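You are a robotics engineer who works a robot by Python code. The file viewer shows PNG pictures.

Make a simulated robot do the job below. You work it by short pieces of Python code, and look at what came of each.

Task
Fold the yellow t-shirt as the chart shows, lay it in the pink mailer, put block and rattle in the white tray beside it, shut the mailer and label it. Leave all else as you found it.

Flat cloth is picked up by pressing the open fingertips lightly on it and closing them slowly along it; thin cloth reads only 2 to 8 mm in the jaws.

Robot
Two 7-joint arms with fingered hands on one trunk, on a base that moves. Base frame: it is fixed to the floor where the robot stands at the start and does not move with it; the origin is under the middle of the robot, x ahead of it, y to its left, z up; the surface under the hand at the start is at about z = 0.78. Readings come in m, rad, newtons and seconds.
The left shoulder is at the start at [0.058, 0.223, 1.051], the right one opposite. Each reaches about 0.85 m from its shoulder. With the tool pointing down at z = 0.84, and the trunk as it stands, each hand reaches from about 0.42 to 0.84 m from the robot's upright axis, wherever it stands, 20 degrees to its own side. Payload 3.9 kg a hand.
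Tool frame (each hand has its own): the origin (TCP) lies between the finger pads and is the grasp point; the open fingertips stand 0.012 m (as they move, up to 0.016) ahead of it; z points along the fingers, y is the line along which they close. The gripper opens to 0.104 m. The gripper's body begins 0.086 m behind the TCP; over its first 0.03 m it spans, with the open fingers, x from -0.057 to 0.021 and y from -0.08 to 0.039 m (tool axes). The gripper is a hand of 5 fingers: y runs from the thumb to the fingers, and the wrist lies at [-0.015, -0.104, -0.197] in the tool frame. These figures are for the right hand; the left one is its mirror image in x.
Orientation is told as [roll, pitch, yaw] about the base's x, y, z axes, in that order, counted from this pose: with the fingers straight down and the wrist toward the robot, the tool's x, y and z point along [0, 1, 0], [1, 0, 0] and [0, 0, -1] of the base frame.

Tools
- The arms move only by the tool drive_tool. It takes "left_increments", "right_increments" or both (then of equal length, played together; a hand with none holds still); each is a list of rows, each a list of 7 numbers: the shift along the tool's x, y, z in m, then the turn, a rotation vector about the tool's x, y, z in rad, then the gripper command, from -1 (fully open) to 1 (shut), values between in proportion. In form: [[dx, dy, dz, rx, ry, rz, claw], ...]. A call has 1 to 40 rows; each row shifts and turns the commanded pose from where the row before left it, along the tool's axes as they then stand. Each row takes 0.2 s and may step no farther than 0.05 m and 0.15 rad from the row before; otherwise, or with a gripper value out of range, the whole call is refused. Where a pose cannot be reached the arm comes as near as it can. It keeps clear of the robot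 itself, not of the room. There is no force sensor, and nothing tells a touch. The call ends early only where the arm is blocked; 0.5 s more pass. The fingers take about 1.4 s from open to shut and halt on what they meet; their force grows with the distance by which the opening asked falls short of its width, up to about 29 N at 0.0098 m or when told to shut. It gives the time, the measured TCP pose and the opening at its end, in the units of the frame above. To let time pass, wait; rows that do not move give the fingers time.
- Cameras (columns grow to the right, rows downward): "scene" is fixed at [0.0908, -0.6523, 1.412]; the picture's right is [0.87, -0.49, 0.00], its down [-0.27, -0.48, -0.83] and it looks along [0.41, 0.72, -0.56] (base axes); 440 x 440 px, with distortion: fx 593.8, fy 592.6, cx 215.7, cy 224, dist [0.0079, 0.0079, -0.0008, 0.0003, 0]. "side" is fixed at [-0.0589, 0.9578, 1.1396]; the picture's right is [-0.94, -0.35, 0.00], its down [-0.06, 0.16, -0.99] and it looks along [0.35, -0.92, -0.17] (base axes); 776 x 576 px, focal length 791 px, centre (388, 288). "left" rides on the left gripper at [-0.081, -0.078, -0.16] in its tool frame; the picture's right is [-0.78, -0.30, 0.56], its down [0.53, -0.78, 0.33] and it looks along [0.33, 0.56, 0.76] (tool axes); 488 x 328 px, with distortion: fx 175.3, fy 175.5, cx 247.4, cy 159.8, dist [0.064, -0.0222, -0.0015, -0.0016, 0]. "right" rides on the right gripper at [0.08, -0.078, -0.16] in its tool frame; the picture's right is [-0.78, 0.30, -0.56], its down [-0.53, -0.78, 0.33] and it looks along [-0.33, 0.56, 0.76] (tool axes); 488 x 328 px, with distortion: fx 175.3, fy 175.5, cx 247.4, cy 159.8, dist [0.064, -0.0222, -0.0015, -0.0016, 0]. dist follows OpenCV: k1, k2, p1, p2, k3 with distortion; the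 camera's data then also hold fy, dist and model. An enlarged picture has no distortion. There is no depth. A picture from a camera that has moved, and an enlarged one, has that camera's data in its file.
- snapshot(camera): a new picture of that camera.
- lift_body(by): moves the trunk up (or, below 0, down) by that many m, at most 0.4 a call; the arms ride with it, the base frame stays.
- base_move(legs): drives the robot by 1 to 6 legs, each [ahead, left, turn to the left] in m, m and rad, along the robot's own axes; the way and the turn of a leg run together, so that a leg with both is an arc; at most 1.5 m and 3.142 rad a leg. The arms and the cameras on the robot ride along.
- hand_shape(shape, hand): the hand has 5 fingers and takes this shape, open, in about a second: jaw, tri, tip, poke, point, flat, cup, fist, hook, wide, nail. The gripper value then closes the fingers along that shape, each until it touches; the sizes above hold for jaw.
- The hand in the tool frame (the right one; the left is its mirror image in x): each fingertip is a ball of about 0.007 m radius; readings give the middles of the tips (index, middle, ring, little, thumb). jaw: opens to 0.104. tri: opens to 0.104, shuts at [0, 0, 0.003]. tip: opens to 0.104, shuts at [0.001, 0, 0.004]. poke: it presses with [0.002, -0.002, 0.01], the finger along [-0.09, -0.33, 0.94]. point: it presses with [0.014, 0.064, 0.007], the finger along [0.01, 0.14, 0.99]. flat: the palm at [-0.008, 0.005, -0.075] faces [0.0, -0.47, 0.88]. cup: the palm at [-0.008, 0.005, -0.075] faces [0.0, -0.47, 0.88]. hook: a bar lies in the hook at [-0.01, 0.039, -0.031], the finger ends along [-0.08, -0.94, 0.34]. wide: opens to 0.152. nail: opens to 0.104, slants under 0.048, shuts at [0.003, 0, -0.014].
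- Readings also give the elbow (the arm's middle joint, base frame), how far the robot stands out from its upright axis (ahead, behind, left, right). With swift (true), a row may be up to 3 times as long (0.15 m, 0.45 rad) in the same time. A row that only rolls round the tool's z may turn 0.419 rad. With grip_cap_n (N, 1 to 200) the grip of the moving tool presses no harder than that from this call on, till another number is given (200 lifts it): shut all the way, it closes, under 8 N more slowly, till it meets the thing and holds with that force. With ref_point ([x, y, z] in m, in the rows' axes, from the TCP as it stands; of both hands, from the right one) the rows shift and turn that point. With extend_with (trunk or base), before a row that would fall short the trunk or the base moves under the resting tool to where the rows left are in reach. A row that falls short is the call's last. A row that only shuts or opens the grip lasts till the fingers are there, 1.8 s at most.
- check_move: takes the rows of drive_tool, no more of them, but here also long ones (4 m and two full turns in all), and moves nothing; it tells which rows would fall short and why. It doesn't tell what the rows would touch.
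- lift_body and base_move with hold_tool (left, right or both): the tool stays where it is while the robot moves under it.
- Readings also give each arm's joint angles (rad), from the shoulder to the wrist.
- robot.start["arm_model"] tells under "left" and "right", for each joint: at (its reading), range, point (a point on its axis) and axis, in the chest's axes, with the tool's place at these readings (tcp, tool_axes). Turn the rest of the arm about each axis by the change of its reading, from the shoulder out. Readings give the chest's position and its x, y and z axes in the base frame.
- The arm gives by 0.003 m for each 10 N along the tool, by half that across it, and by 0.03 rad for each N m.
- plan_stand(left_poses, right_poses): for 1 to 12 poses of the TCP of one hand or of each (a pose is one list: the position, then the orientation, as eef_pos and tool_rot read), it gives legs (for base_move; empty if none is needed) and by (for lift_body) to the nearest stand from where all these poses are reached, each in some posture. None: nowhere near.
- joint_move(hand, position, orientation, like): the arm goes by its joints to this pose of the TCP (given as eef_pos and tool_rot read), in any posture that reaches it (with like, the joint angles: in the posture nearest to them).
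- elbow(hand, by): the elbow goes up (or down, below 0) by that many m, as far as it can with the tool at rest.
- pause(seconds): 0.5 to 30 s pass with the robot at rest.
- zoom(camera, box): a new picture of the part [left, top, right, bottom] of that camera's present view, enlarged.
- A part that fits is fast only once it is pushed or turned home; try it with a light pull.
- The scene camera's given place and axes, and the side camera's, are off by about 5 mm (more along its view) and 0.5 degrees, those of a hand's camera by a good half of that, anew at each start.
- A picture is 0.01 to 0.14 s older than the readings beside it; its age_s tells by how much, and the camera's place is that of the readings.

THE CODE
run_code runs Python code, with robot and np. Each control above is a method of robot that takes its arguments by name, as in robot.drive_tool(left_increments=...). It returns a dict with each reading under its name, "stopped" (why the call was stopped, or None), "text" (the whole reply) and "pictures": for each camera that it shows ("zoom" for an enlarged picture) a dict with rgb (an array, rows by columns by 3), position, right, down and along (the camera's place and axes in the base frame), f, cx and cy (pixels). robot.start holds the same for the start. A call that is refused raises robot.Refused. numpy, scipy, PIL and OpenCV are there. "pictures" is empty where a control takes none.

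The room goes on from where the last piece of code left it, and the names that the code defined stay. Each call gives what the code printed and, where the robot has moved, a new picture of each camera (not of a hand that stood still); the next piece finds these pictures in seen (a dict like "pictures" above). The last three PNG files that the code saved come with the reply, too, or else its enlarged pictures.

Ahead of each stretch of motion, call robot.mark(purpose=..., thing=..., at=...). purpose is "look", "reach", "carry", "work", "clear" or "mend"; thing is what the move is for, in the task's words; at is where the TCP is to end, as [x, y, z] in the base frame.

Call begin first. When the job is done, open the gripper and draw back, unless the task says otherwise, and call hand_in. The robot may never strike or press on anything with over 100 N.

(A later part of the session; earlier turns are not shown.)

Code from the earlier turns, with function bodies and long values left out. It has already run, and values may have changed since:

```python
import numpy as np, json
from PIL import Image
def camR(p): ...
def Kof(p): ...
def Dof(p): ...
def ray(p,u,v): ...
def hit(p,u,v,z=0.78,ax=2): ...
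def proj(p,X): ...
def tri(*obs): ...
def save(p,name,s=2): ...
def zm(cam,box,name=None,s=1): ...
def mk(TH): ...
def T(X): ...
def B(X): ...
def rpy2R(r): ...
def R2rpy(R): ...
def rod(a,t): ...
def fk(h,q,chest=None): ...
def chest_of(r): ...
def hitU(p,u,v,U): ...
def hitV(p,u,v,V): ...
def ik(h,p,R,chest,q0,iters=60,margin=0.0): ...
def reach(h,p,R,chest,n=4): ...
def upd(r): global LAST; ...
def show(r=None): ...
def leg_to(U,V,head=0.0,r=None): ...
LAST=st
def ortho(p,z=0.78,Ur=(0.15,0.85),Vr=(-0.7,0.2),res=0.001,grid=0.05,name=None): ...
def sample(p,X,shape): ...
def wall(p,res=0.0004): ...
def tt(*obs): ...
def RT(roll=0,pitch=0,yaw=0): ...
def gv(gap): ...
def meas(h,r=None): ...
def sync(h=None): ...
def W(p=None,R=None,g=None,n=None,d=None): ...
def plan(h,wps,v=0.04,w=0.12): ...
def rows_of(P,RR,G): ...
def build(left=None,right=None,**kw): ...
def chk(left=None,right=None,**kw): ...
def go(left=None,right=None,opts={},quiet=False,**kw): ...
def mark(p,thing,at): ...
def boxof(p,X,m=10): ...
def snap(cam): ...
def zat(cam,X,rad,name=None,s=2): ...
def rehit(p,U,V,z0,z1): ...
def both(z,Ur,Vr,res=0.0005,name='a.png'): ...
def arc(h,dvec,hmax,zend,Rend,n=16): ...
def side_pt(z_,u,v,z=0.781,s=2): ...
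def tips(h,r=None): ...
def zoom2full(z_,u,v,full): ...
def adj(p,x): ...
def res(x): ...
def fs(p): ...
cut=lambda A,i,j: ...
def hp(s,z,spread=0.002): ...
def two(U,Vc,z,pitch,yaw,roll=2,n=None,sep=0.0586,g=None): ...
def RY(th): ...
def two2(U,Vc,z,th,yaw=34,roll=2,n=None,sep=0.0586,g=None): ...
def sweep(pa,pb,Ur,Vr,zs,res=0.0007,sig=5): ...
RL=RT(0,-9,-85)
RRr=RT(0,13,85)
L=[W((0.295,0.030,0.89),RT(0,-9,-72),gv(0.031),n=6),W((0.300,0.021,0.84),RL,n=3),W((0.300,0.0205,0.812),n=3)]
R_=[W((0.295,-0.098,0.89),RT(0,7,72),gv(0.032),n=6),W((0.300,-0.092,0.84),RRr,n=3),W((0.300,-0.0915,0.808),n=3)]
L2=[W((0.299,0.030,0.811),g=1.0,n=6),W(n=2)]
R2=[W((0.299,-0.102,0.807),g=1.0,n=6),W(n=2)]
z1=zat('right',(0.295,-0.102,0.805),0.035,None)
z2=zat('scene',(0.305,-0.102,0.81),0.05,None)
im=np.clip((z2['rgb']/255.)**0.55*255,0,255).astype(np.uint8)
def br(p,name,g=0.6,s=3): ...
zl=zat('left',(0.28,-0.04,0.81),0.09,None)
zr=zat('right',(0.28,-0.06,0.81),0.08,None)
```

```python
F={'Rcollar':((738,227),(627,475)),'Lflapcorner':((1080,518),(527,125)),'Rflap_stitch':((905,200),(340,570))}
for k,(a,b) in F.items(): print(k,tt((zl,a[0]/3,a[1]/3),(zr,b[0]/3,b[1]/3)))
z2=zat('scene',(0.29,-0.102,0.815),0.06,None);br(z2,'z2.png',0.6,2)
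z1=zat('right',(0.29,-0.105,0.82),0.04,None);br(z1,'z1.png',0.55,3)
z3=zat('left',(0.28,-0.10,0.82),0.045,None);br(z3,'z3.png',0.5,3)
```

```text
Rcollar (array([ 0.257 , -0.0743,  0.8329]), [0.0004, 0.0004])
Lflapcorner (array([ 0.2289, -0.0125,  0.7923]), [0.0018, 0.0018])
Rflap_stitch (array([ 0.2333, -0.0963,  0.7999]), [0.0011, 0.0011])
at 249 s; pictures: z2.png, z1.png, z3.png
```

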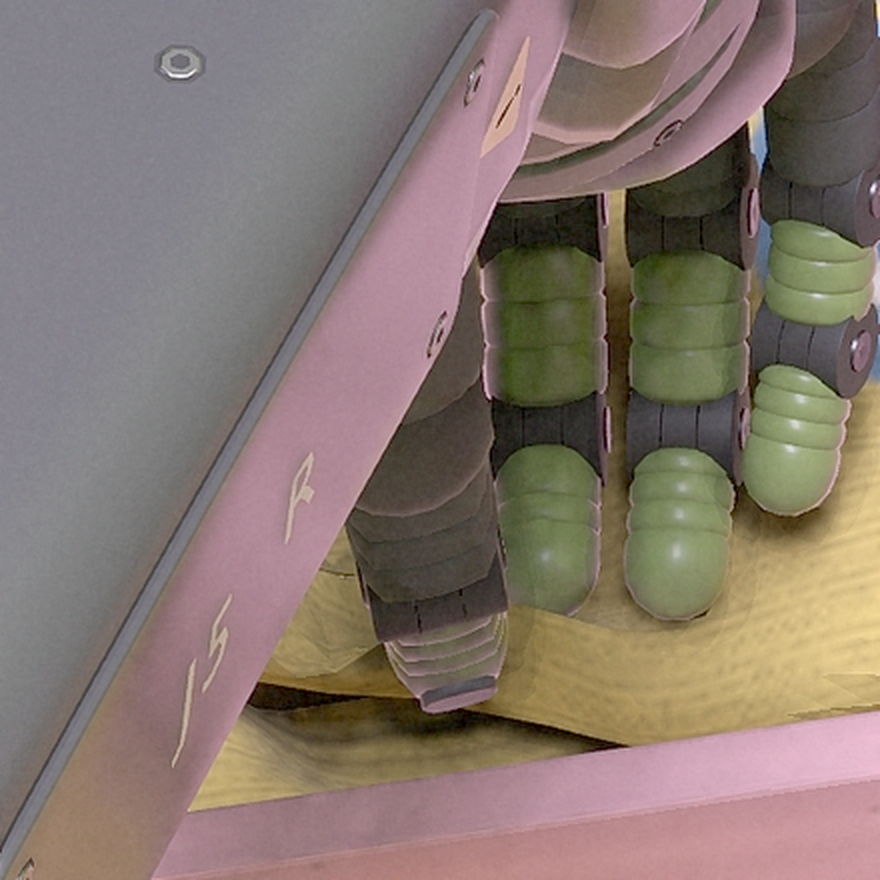

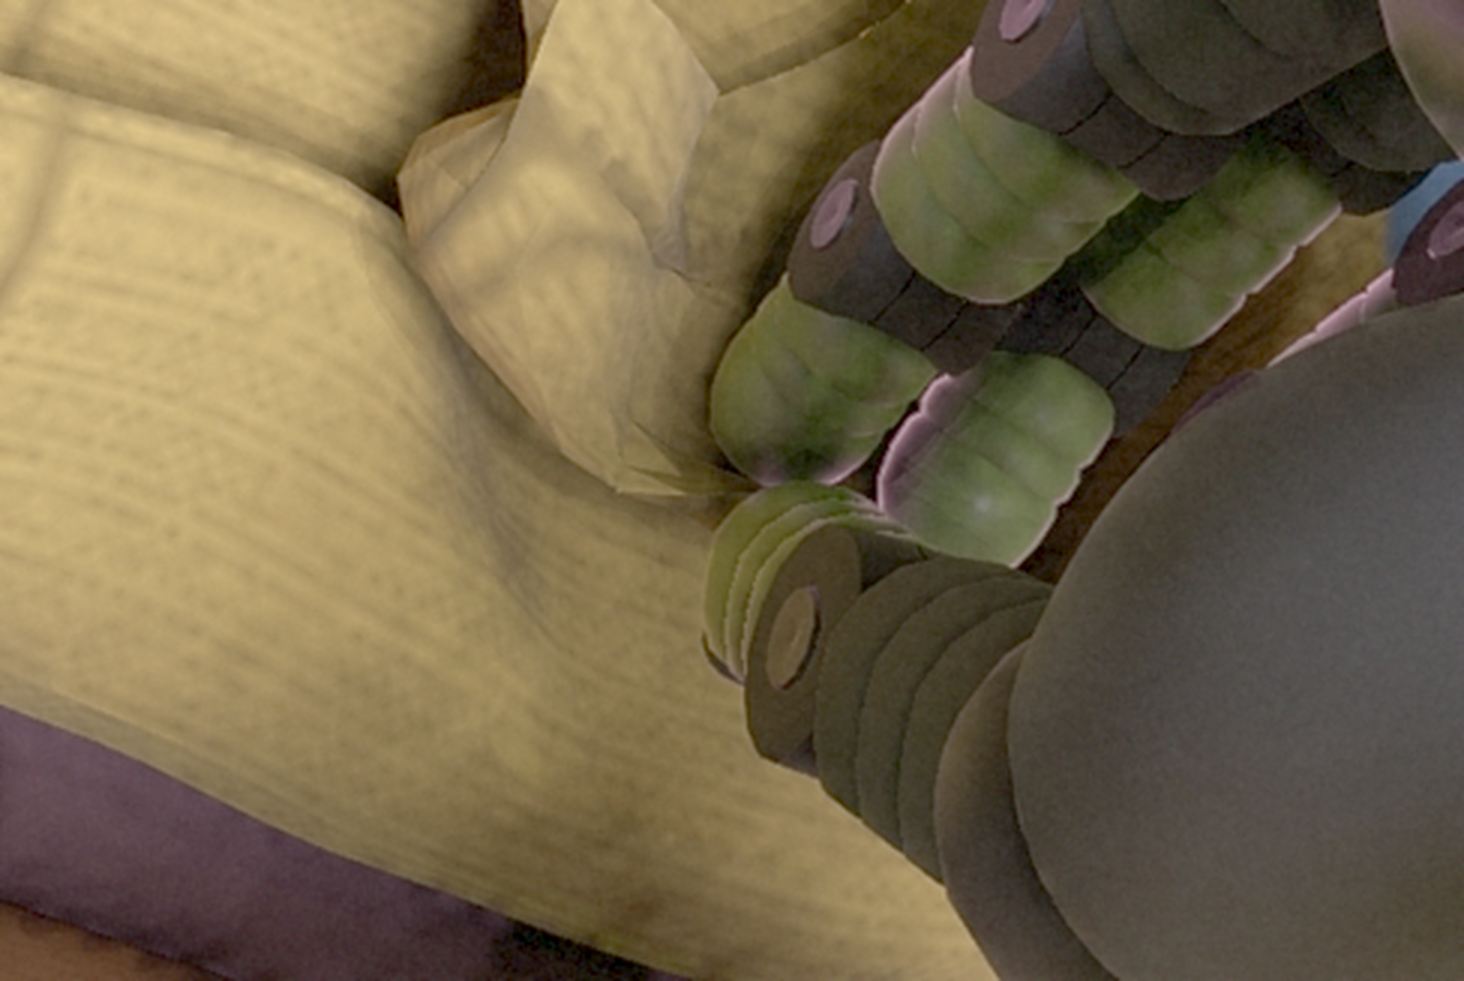

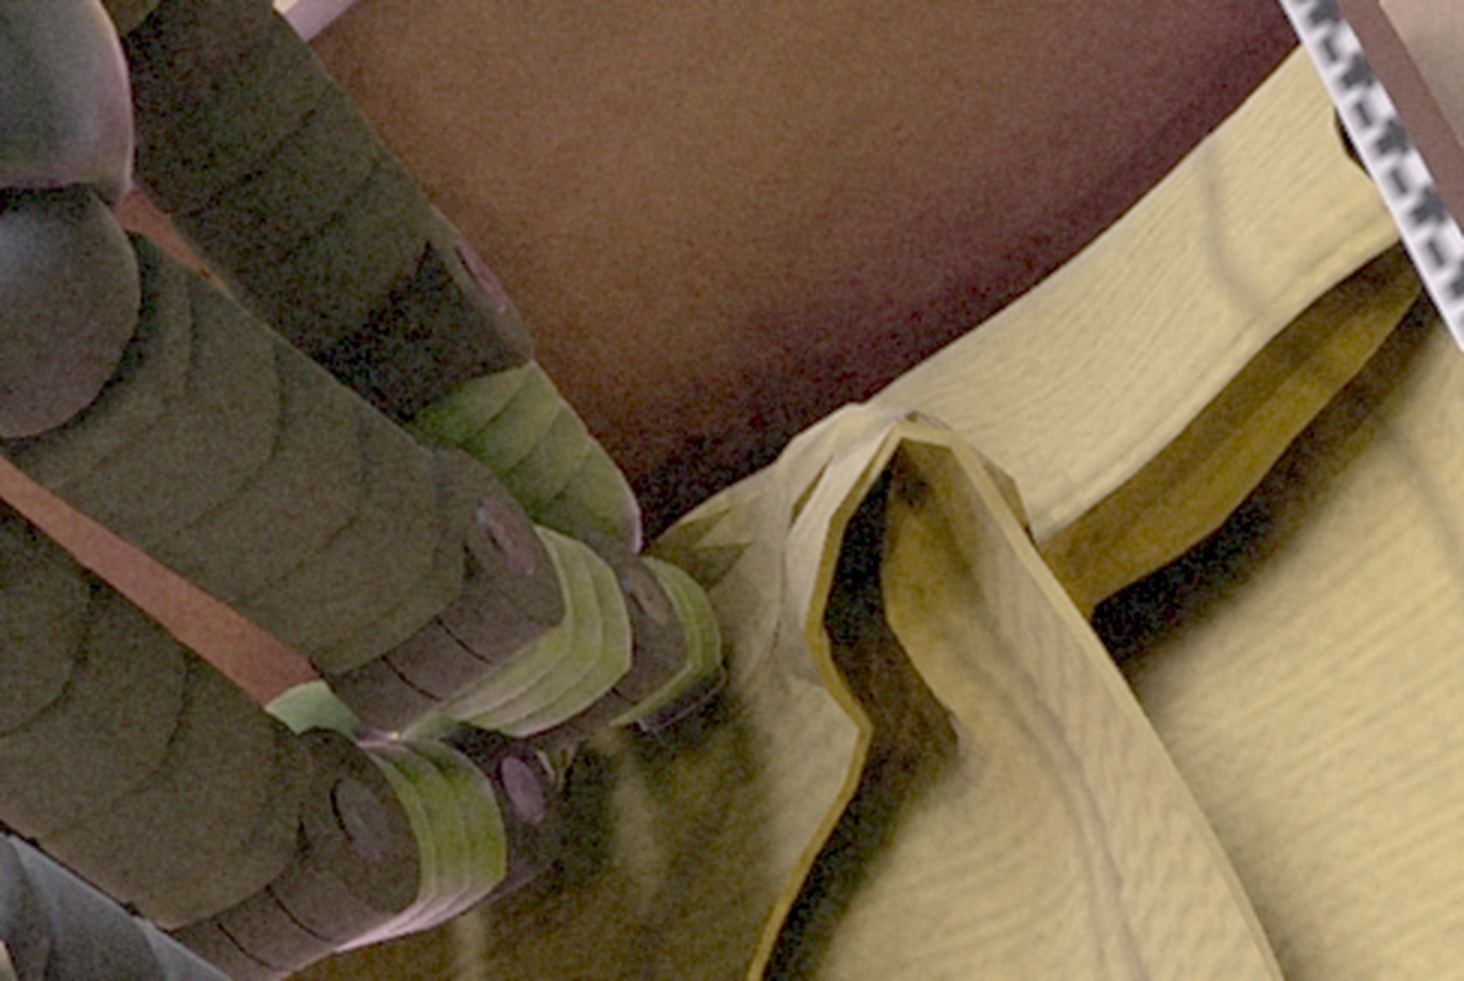

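```python
r=go([W((0.287,0.029,0.838),n=2),W((0.264,0.027,0.836),n=5)],[W((0.286,-0.107,0.840),n=2),W((0.259,-0.113,0.838),n=5)])
zl=zat('left',(0.25,-0.04,0.82),0.09,None); zr=zat('right',(0.25,-0.06,0.82),0.09,None)
br(zl,'z1.png');br(zr,'z2.png')
z3=zat('scene',(0.31,-0.03,0.82),0.13,'z3.png',2)
```

```text
left at [0.2641 0.0256 0.8359] err [ 0.0001 -0.0014 -0.0001] rot err [-0.0003  0.0039  0.0045] gap 0.0085 elb [0.1327 0.4081 1.127 ]
right at [ 0.2598 -0.1139  0.8377] err [ 0.0008 -0.0009 -0.0003] rot err [ 0.0041  0.0016 -0.0054] gap 0.0 elb [ 0.1436 -0.4489  1.074 ]
at 254 s; pictures: scene, right, left, side, z1.png, z2.png, z3.png
```

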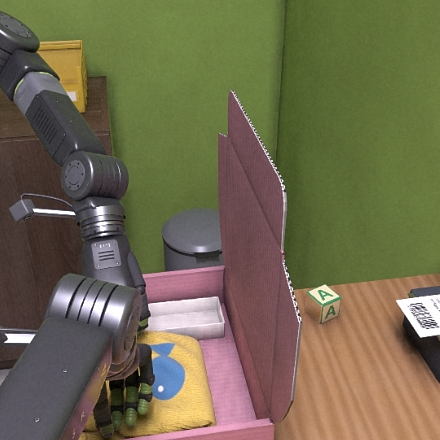

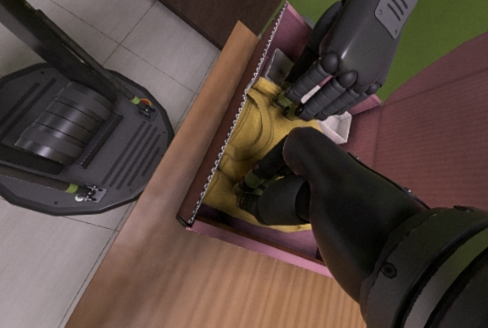

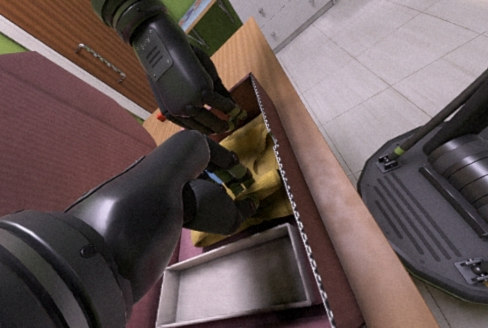

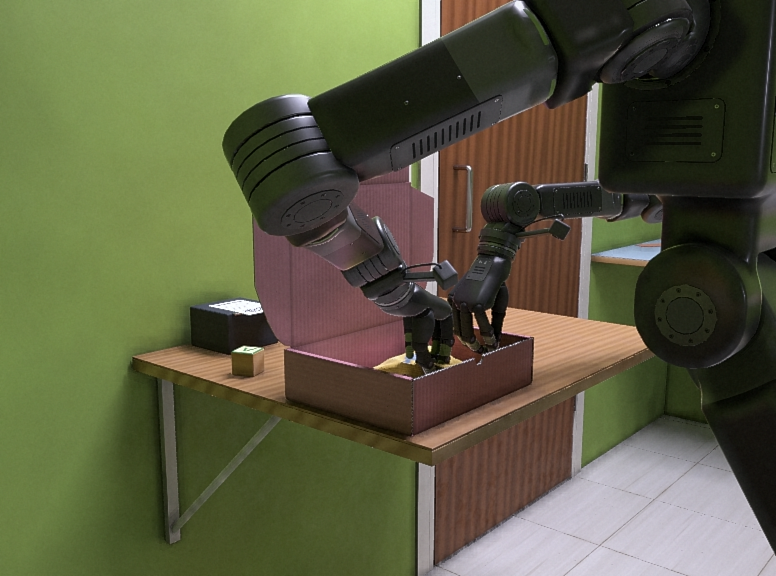

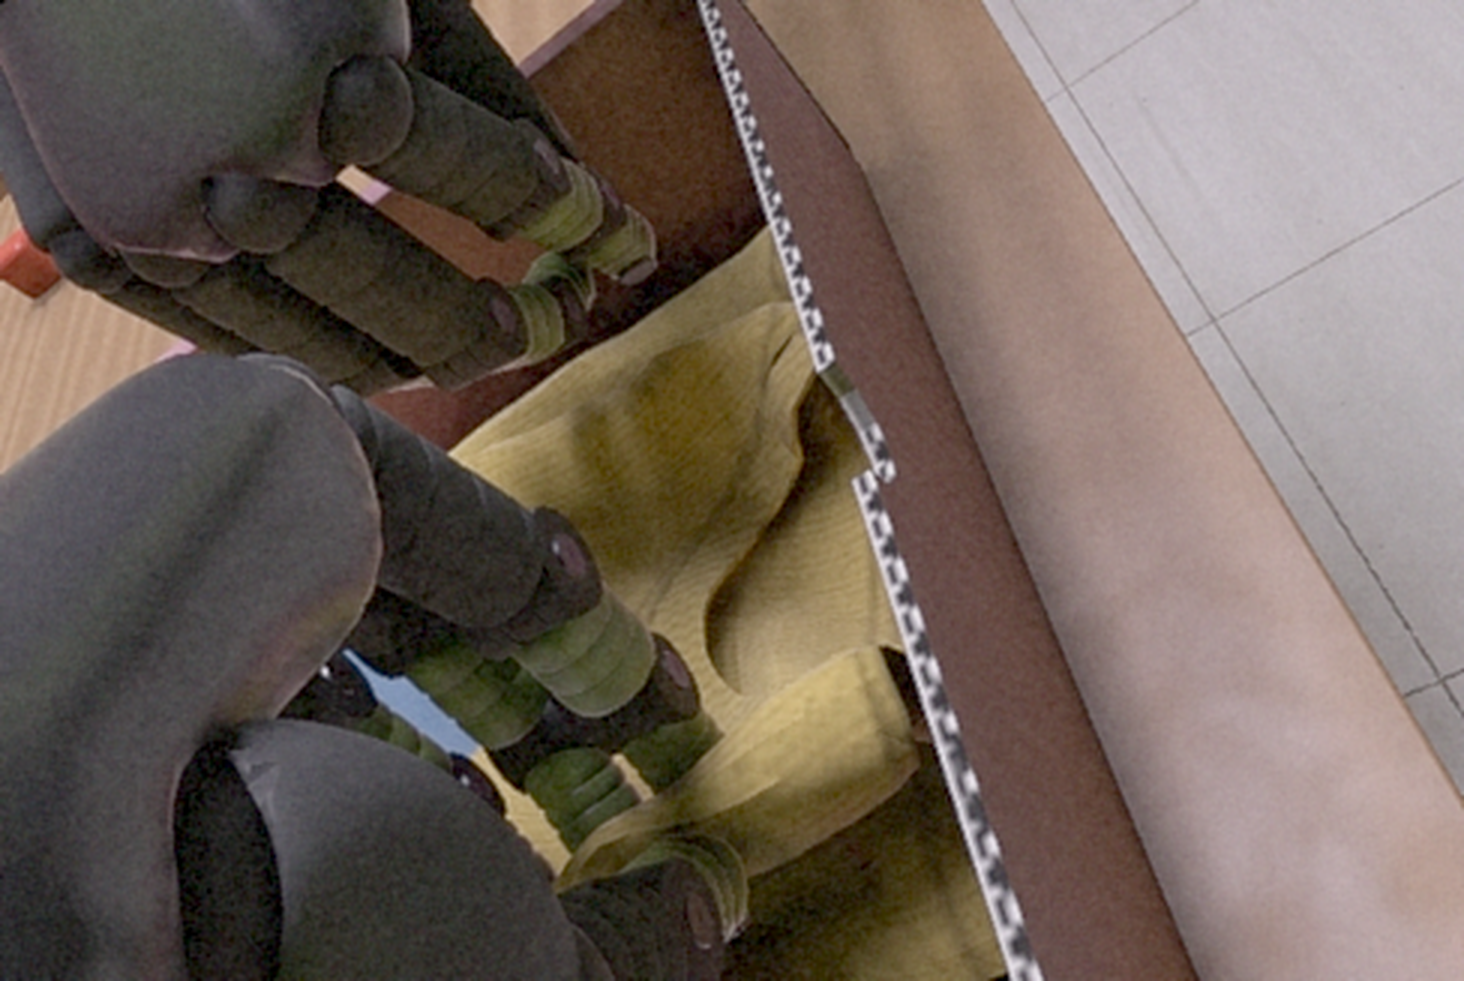

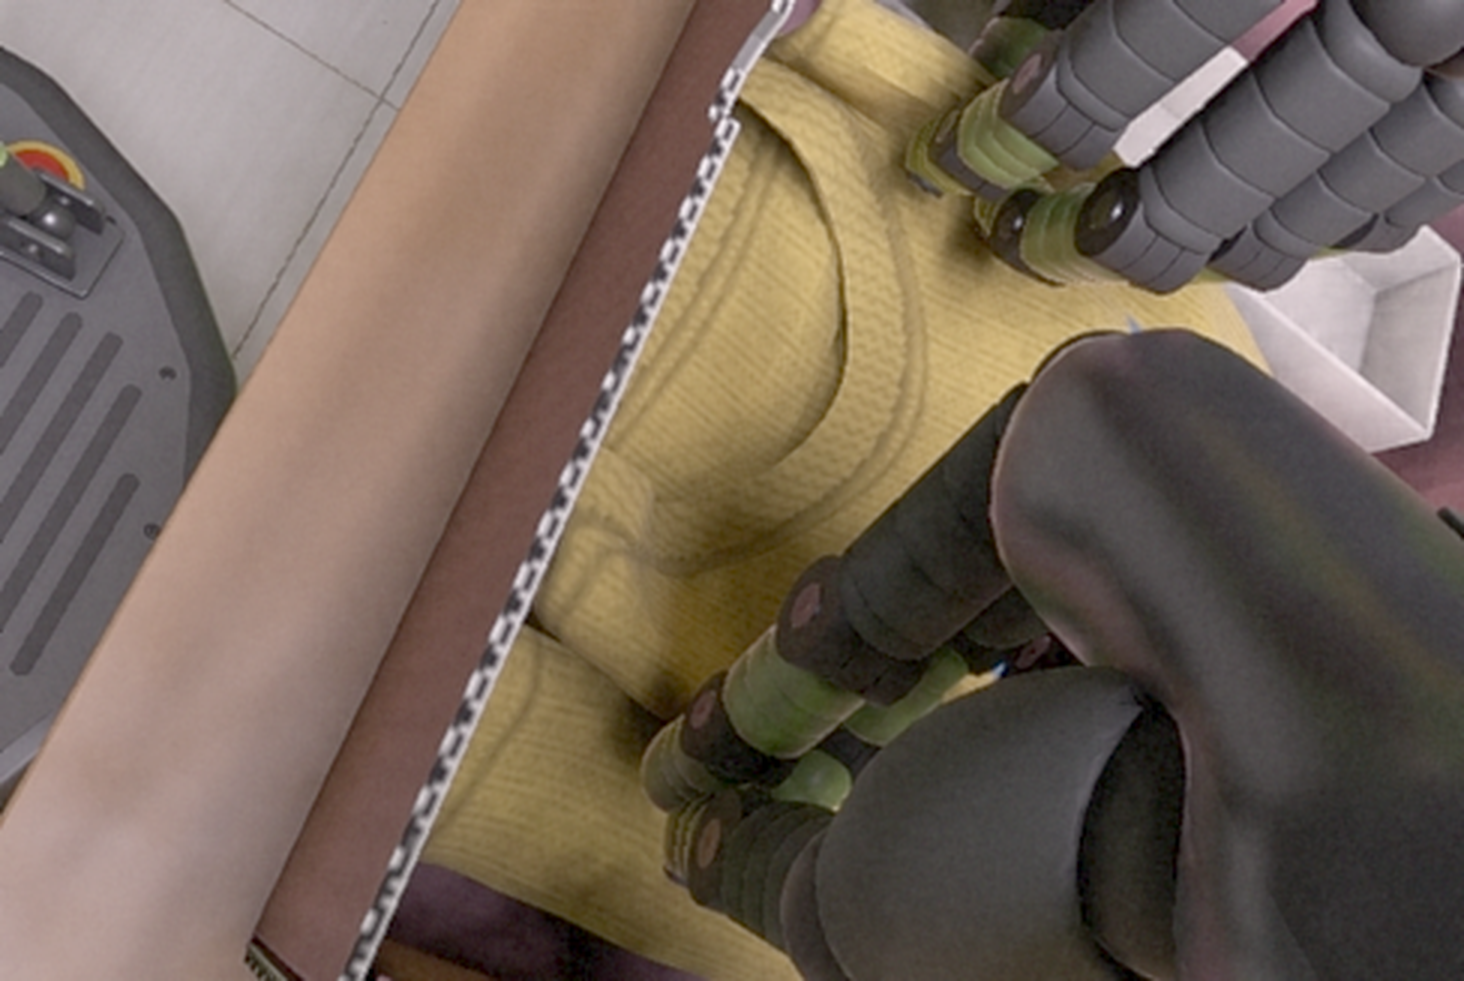

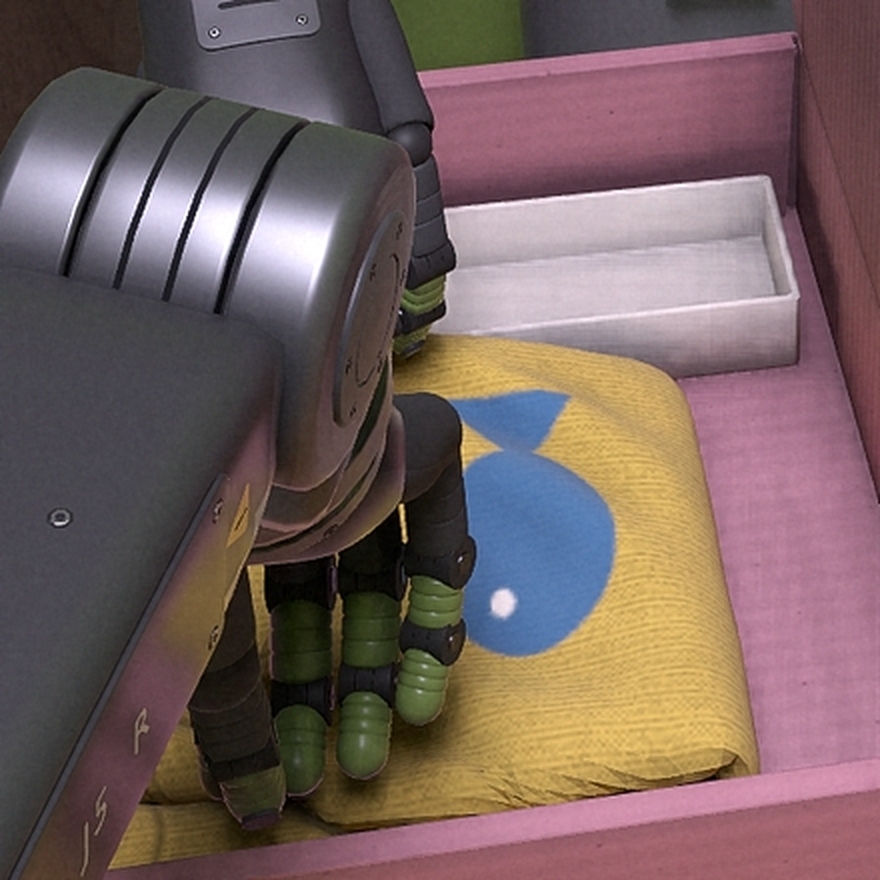

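```python
mark('work','yellow t-shirt, slide it clear of the front wall',(0.305,-0.09,0.80))
L=[W((0.264,0.027,0.82),RT(0,-5,-85),n=3),W((0.265,0.027,0.8015),RT(0,-3,-85),n=3),W((0.293,0.027,0.801),n=6)]
R_=[W((0.275,-0.092,0.826),RT(0,9,85),n=3),W((0.277,-0.090,0.801),RT(0,6,85),n=3),W((0.305,-0.090,0.8005),n=6)]
r=go(L,R_)
zl=zat('left',(0.27,-0.04,0.81),0.09,None); zr=zat('right',(0.27,-0.06,0.81),0.09,None)
br(zl,'z1.png');br(zr,'z2.png')
z3=zat('scene',(0.31,-0.03,0.82),0.13,'z3.png',2)
```

```text
left at [0.2929 0.0256 0.8017] err [-0.0001 -0.0014  0.0007] rot err [ 0.0014  0.0001 -0.0019] gap 0.0085 elb [0.1576 0.3799 1.118 ]
right at [ 0.3045 -0.0906  0.8014] err [-0.0005 -0.0006  0.0009] rot err [ 0.0017 -0.0001  0.    ] gap 0.0 elb [ 0.1468 -0.4254  1.058 ]
at 257 s; pictures: scene, right, left, side, z1.png, z2.png, z3.png
```

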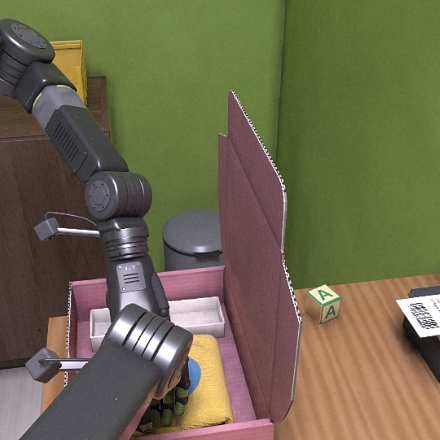

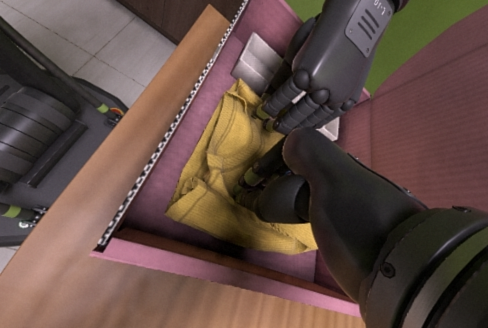

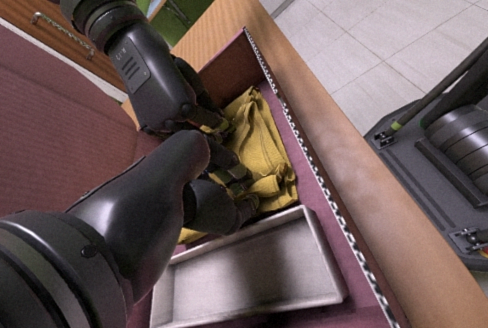

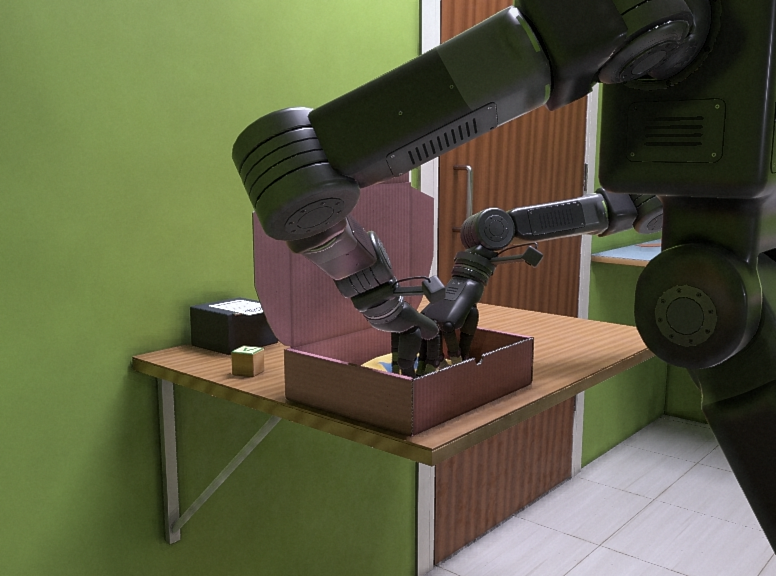

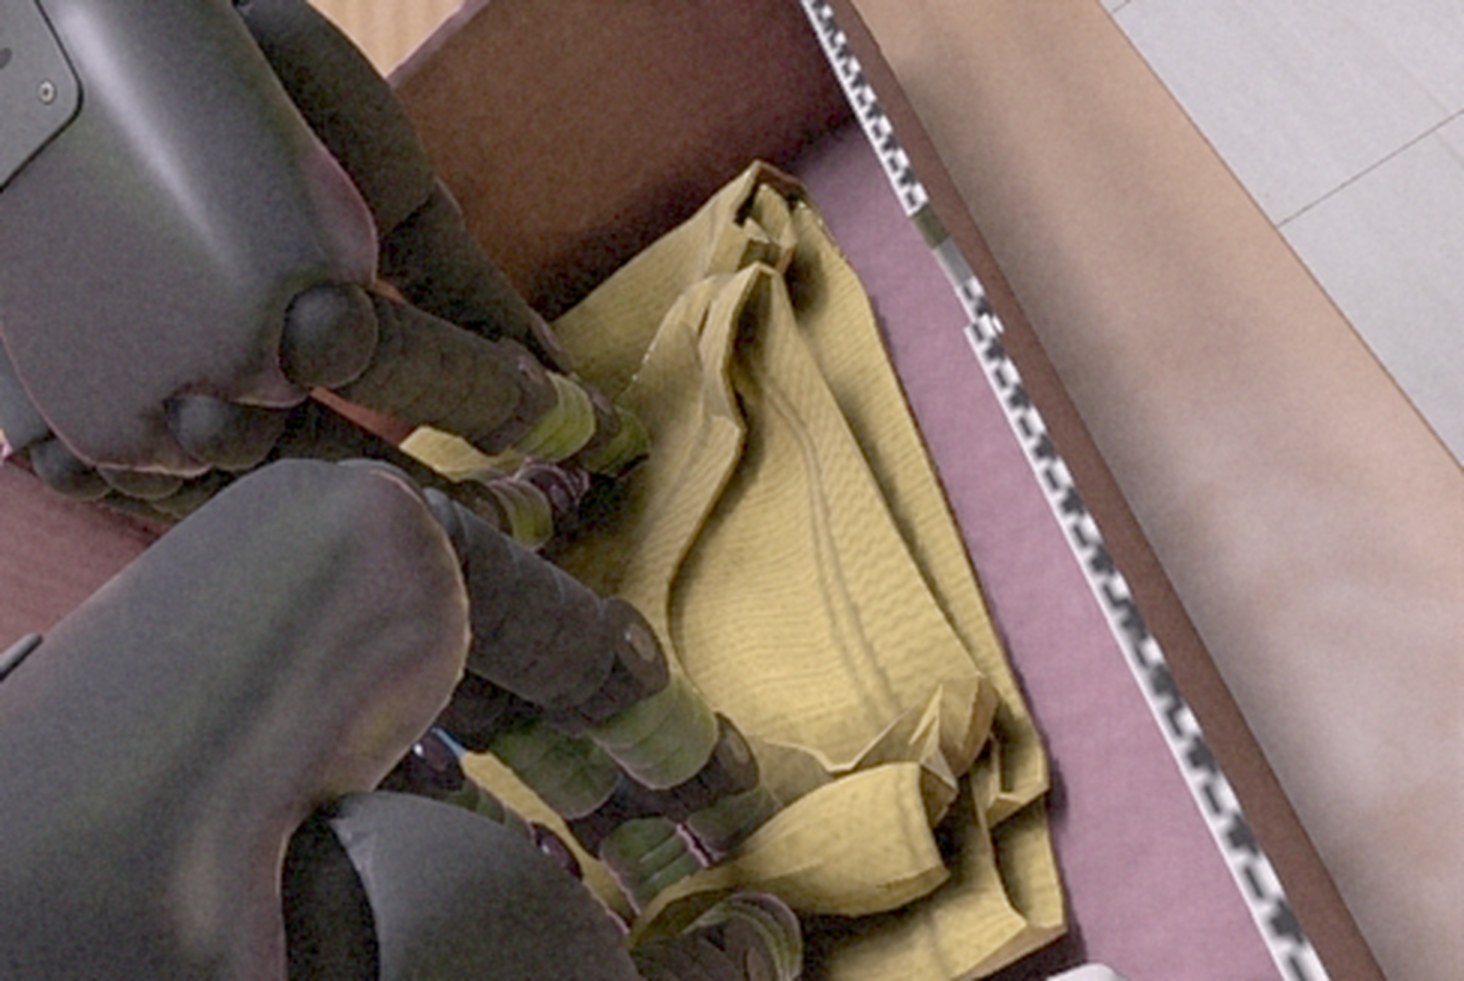

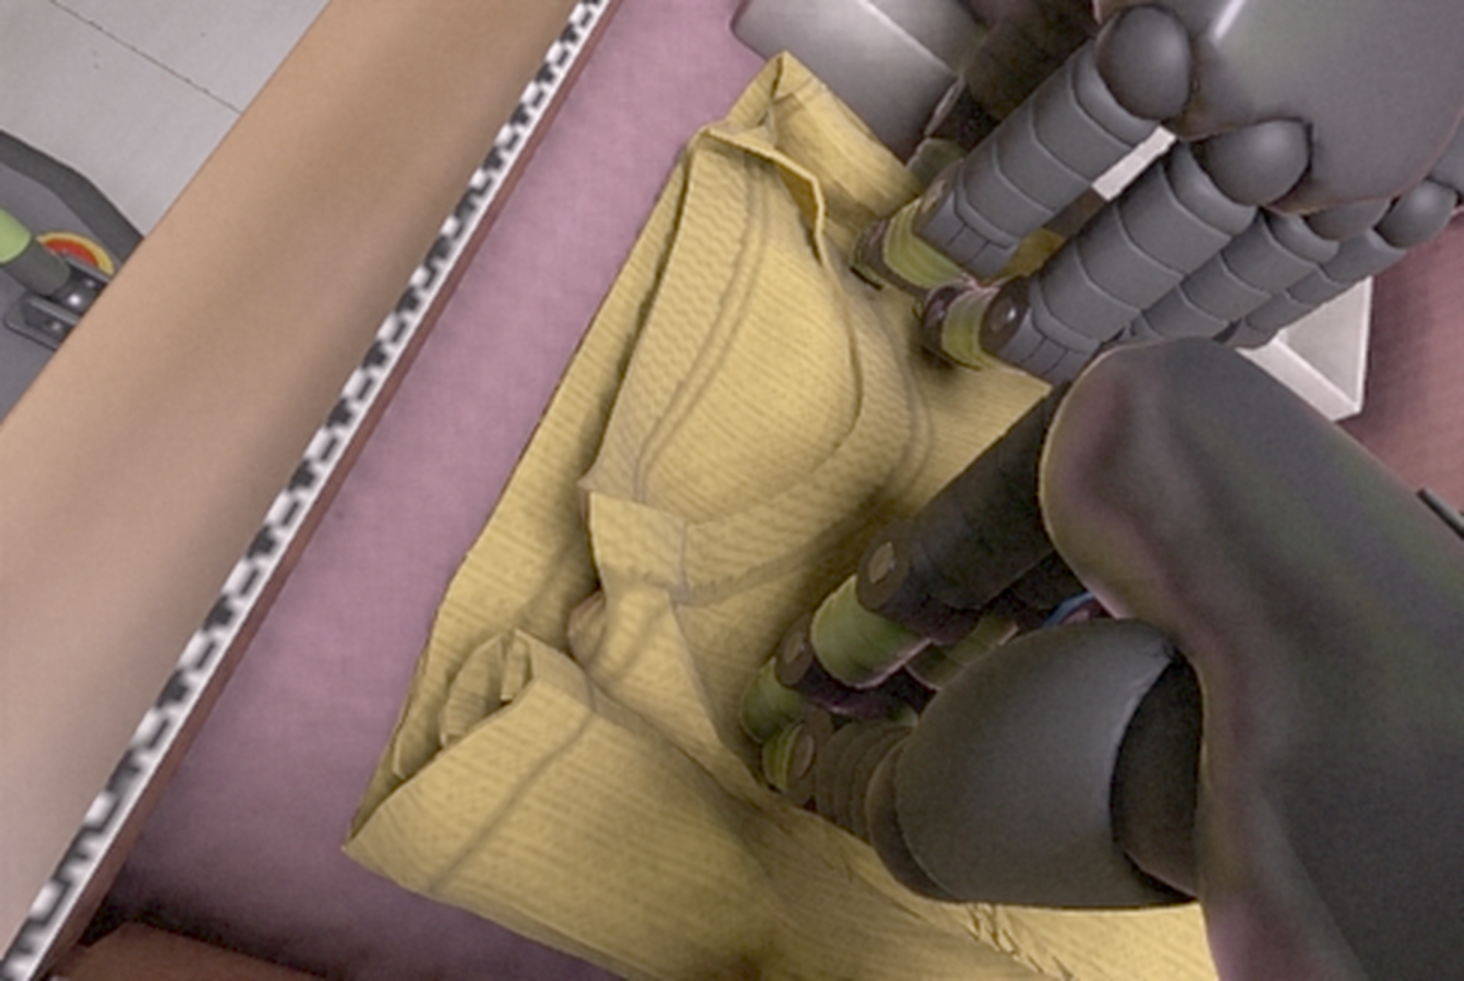

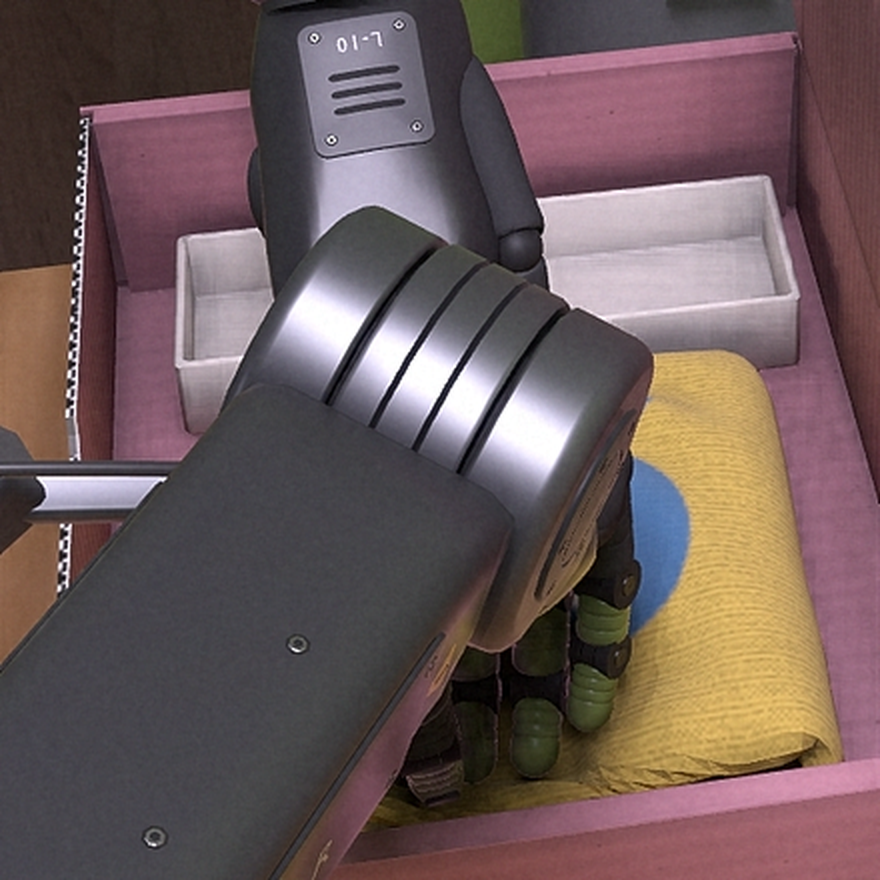

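```python
mark('clear','yellow t-shirt',(0.30,-0.16,0.95))
L=[W((0.293,0.025,0.808),n=1),W((0.293,0.019,0.812),g=gv(0.026),n=4),W((0.293,0.022,0.85),n=2),W((0.30,0.09,0.96),RT(0,-8,-55),gv(0.06),n=6)]
R_=[W((0.305,-0.090,0.812),n=2),W((0.305,-0.095,0.86),n=3),W((0.305,-0.115,0.90),RT(0,0,70),gv(0.02),n=2),W((0.31,-0.19,0.96),RT(0,-8,40),gv(0.06),n=6)]
r=go(L,R_)
both(0.80,(0.18,0.50),(-0.20,0.16),0.0004,'a.png')
z3=zat('scene',(0.33,-0.03,0.82),0.15,'z3.png',2)
```

```text
left at [0.3003 0.0887 0.9607] err [ 0.0003 -0.0013  0.0007] rot err [ 0.0006 -0.0032  0.0039] gap 0.0577 elb [0.0861 0.4636 1.188 ]
right at [ 0.3105 -0.1911  0.9597] err [ 0.0005 -0.0011 -0.0003] rot err [ 0.0037 -0.0013  0.0017] gap 0.0573 elb [ 0.0572 -0.5427  1.121 ]
at 261 s; pictures: scene, right, left, side, a.png, z3.png
```

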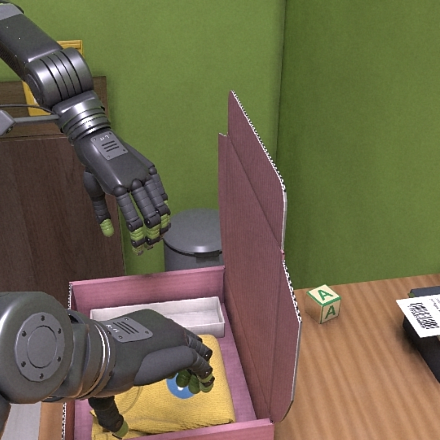

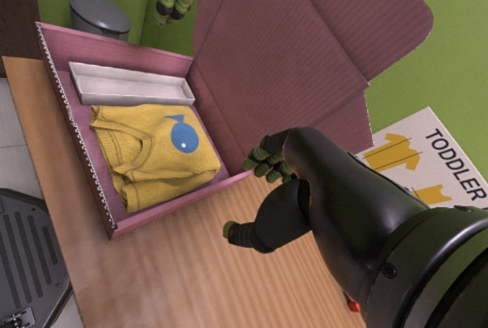

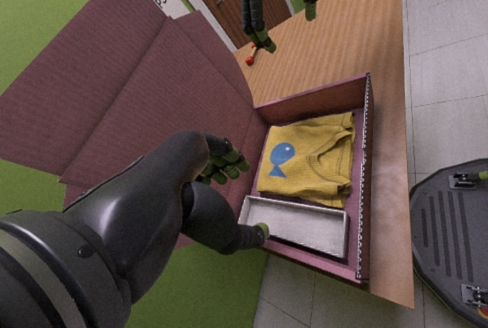

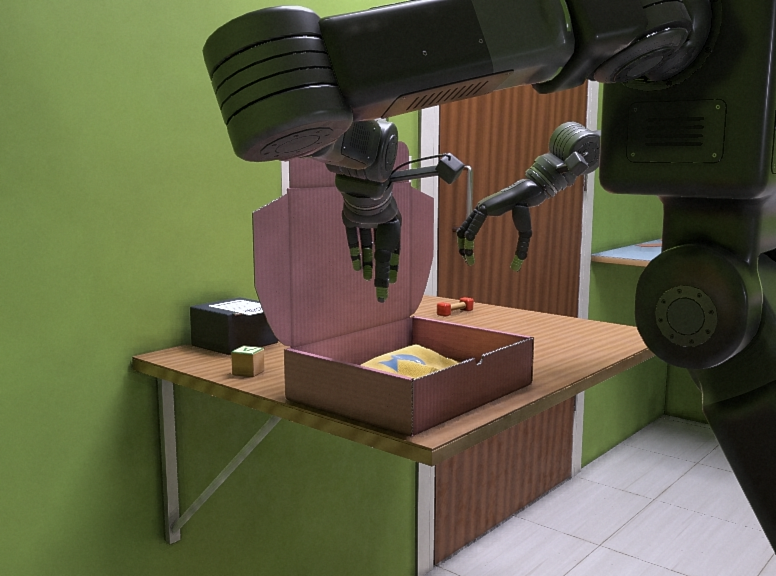

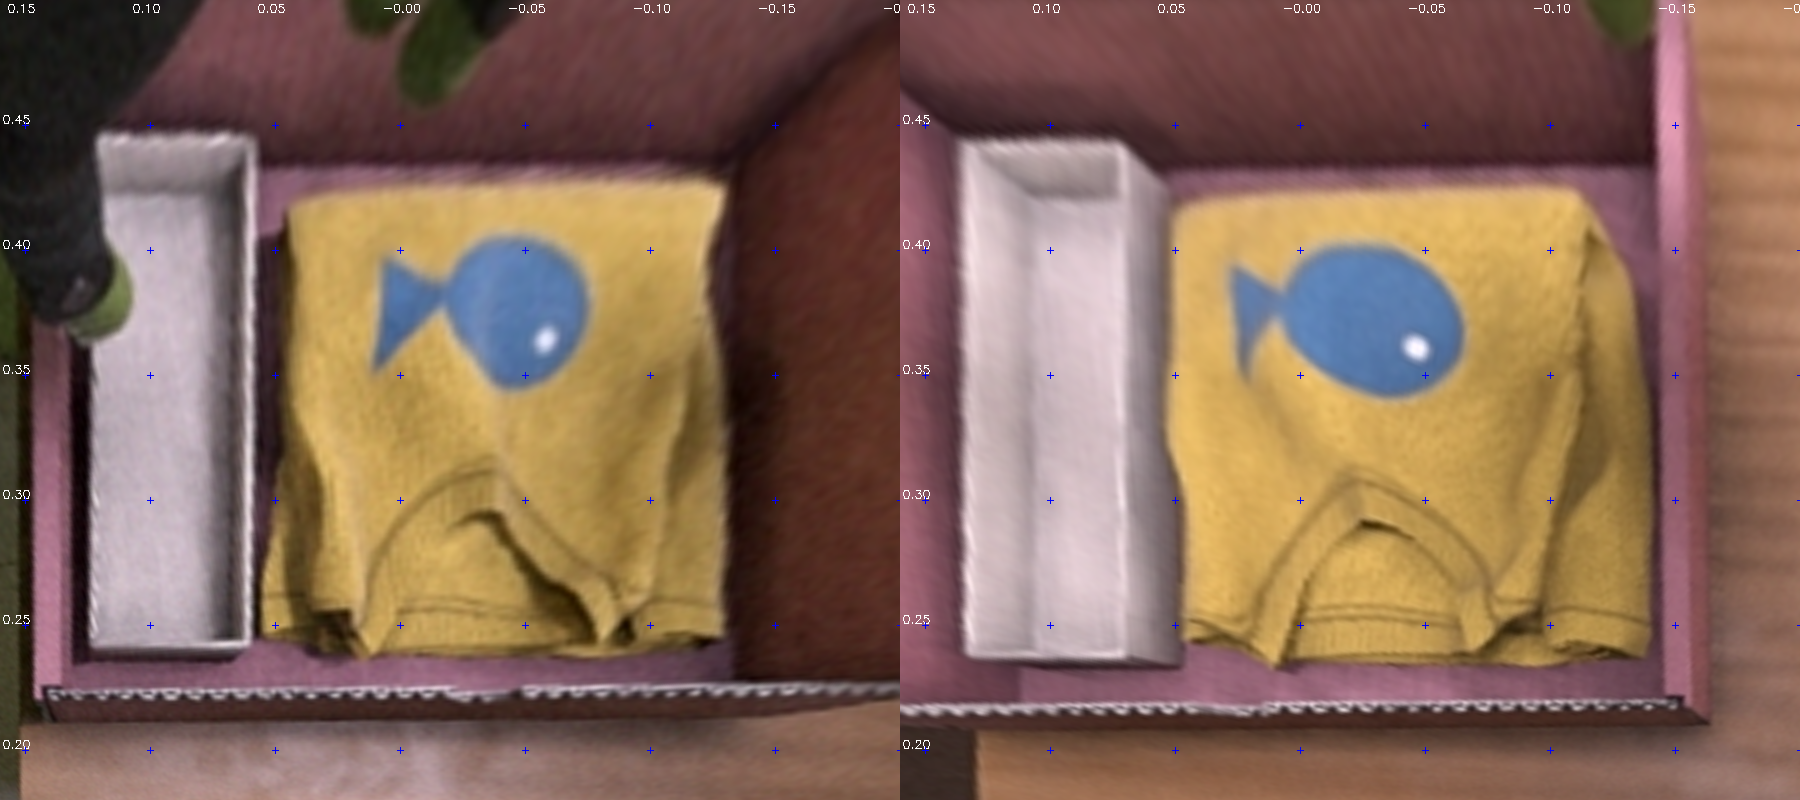

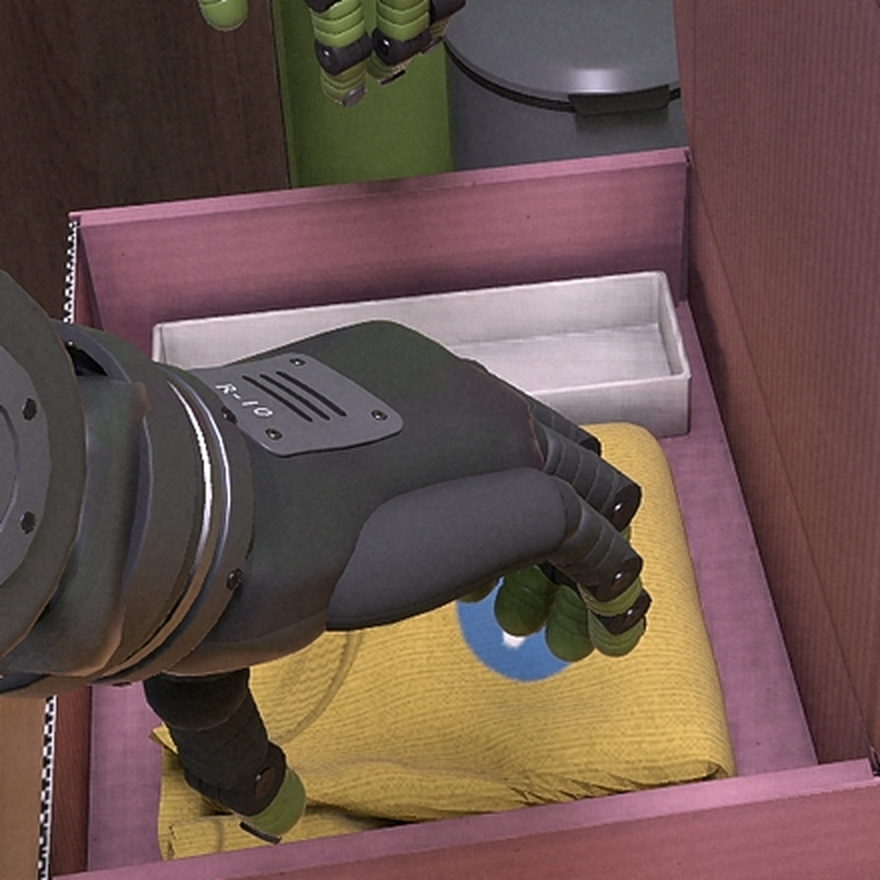

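```python
zb1=zat('scene',(0.59,0.087,0.80),0.05,'z1.png',2); zb2=zat('side',(0.59,0.087,0.80),0.05,'z2.png',2)
zt=zat('left',(0.335,0.088,0.80),0.085,'z3.png',3)
zt2=zat('right',(0.335,0.088,0.80),0.085,None)
```

```text
at 261 s; pictures: z1.png, z2.png, z3.png
```

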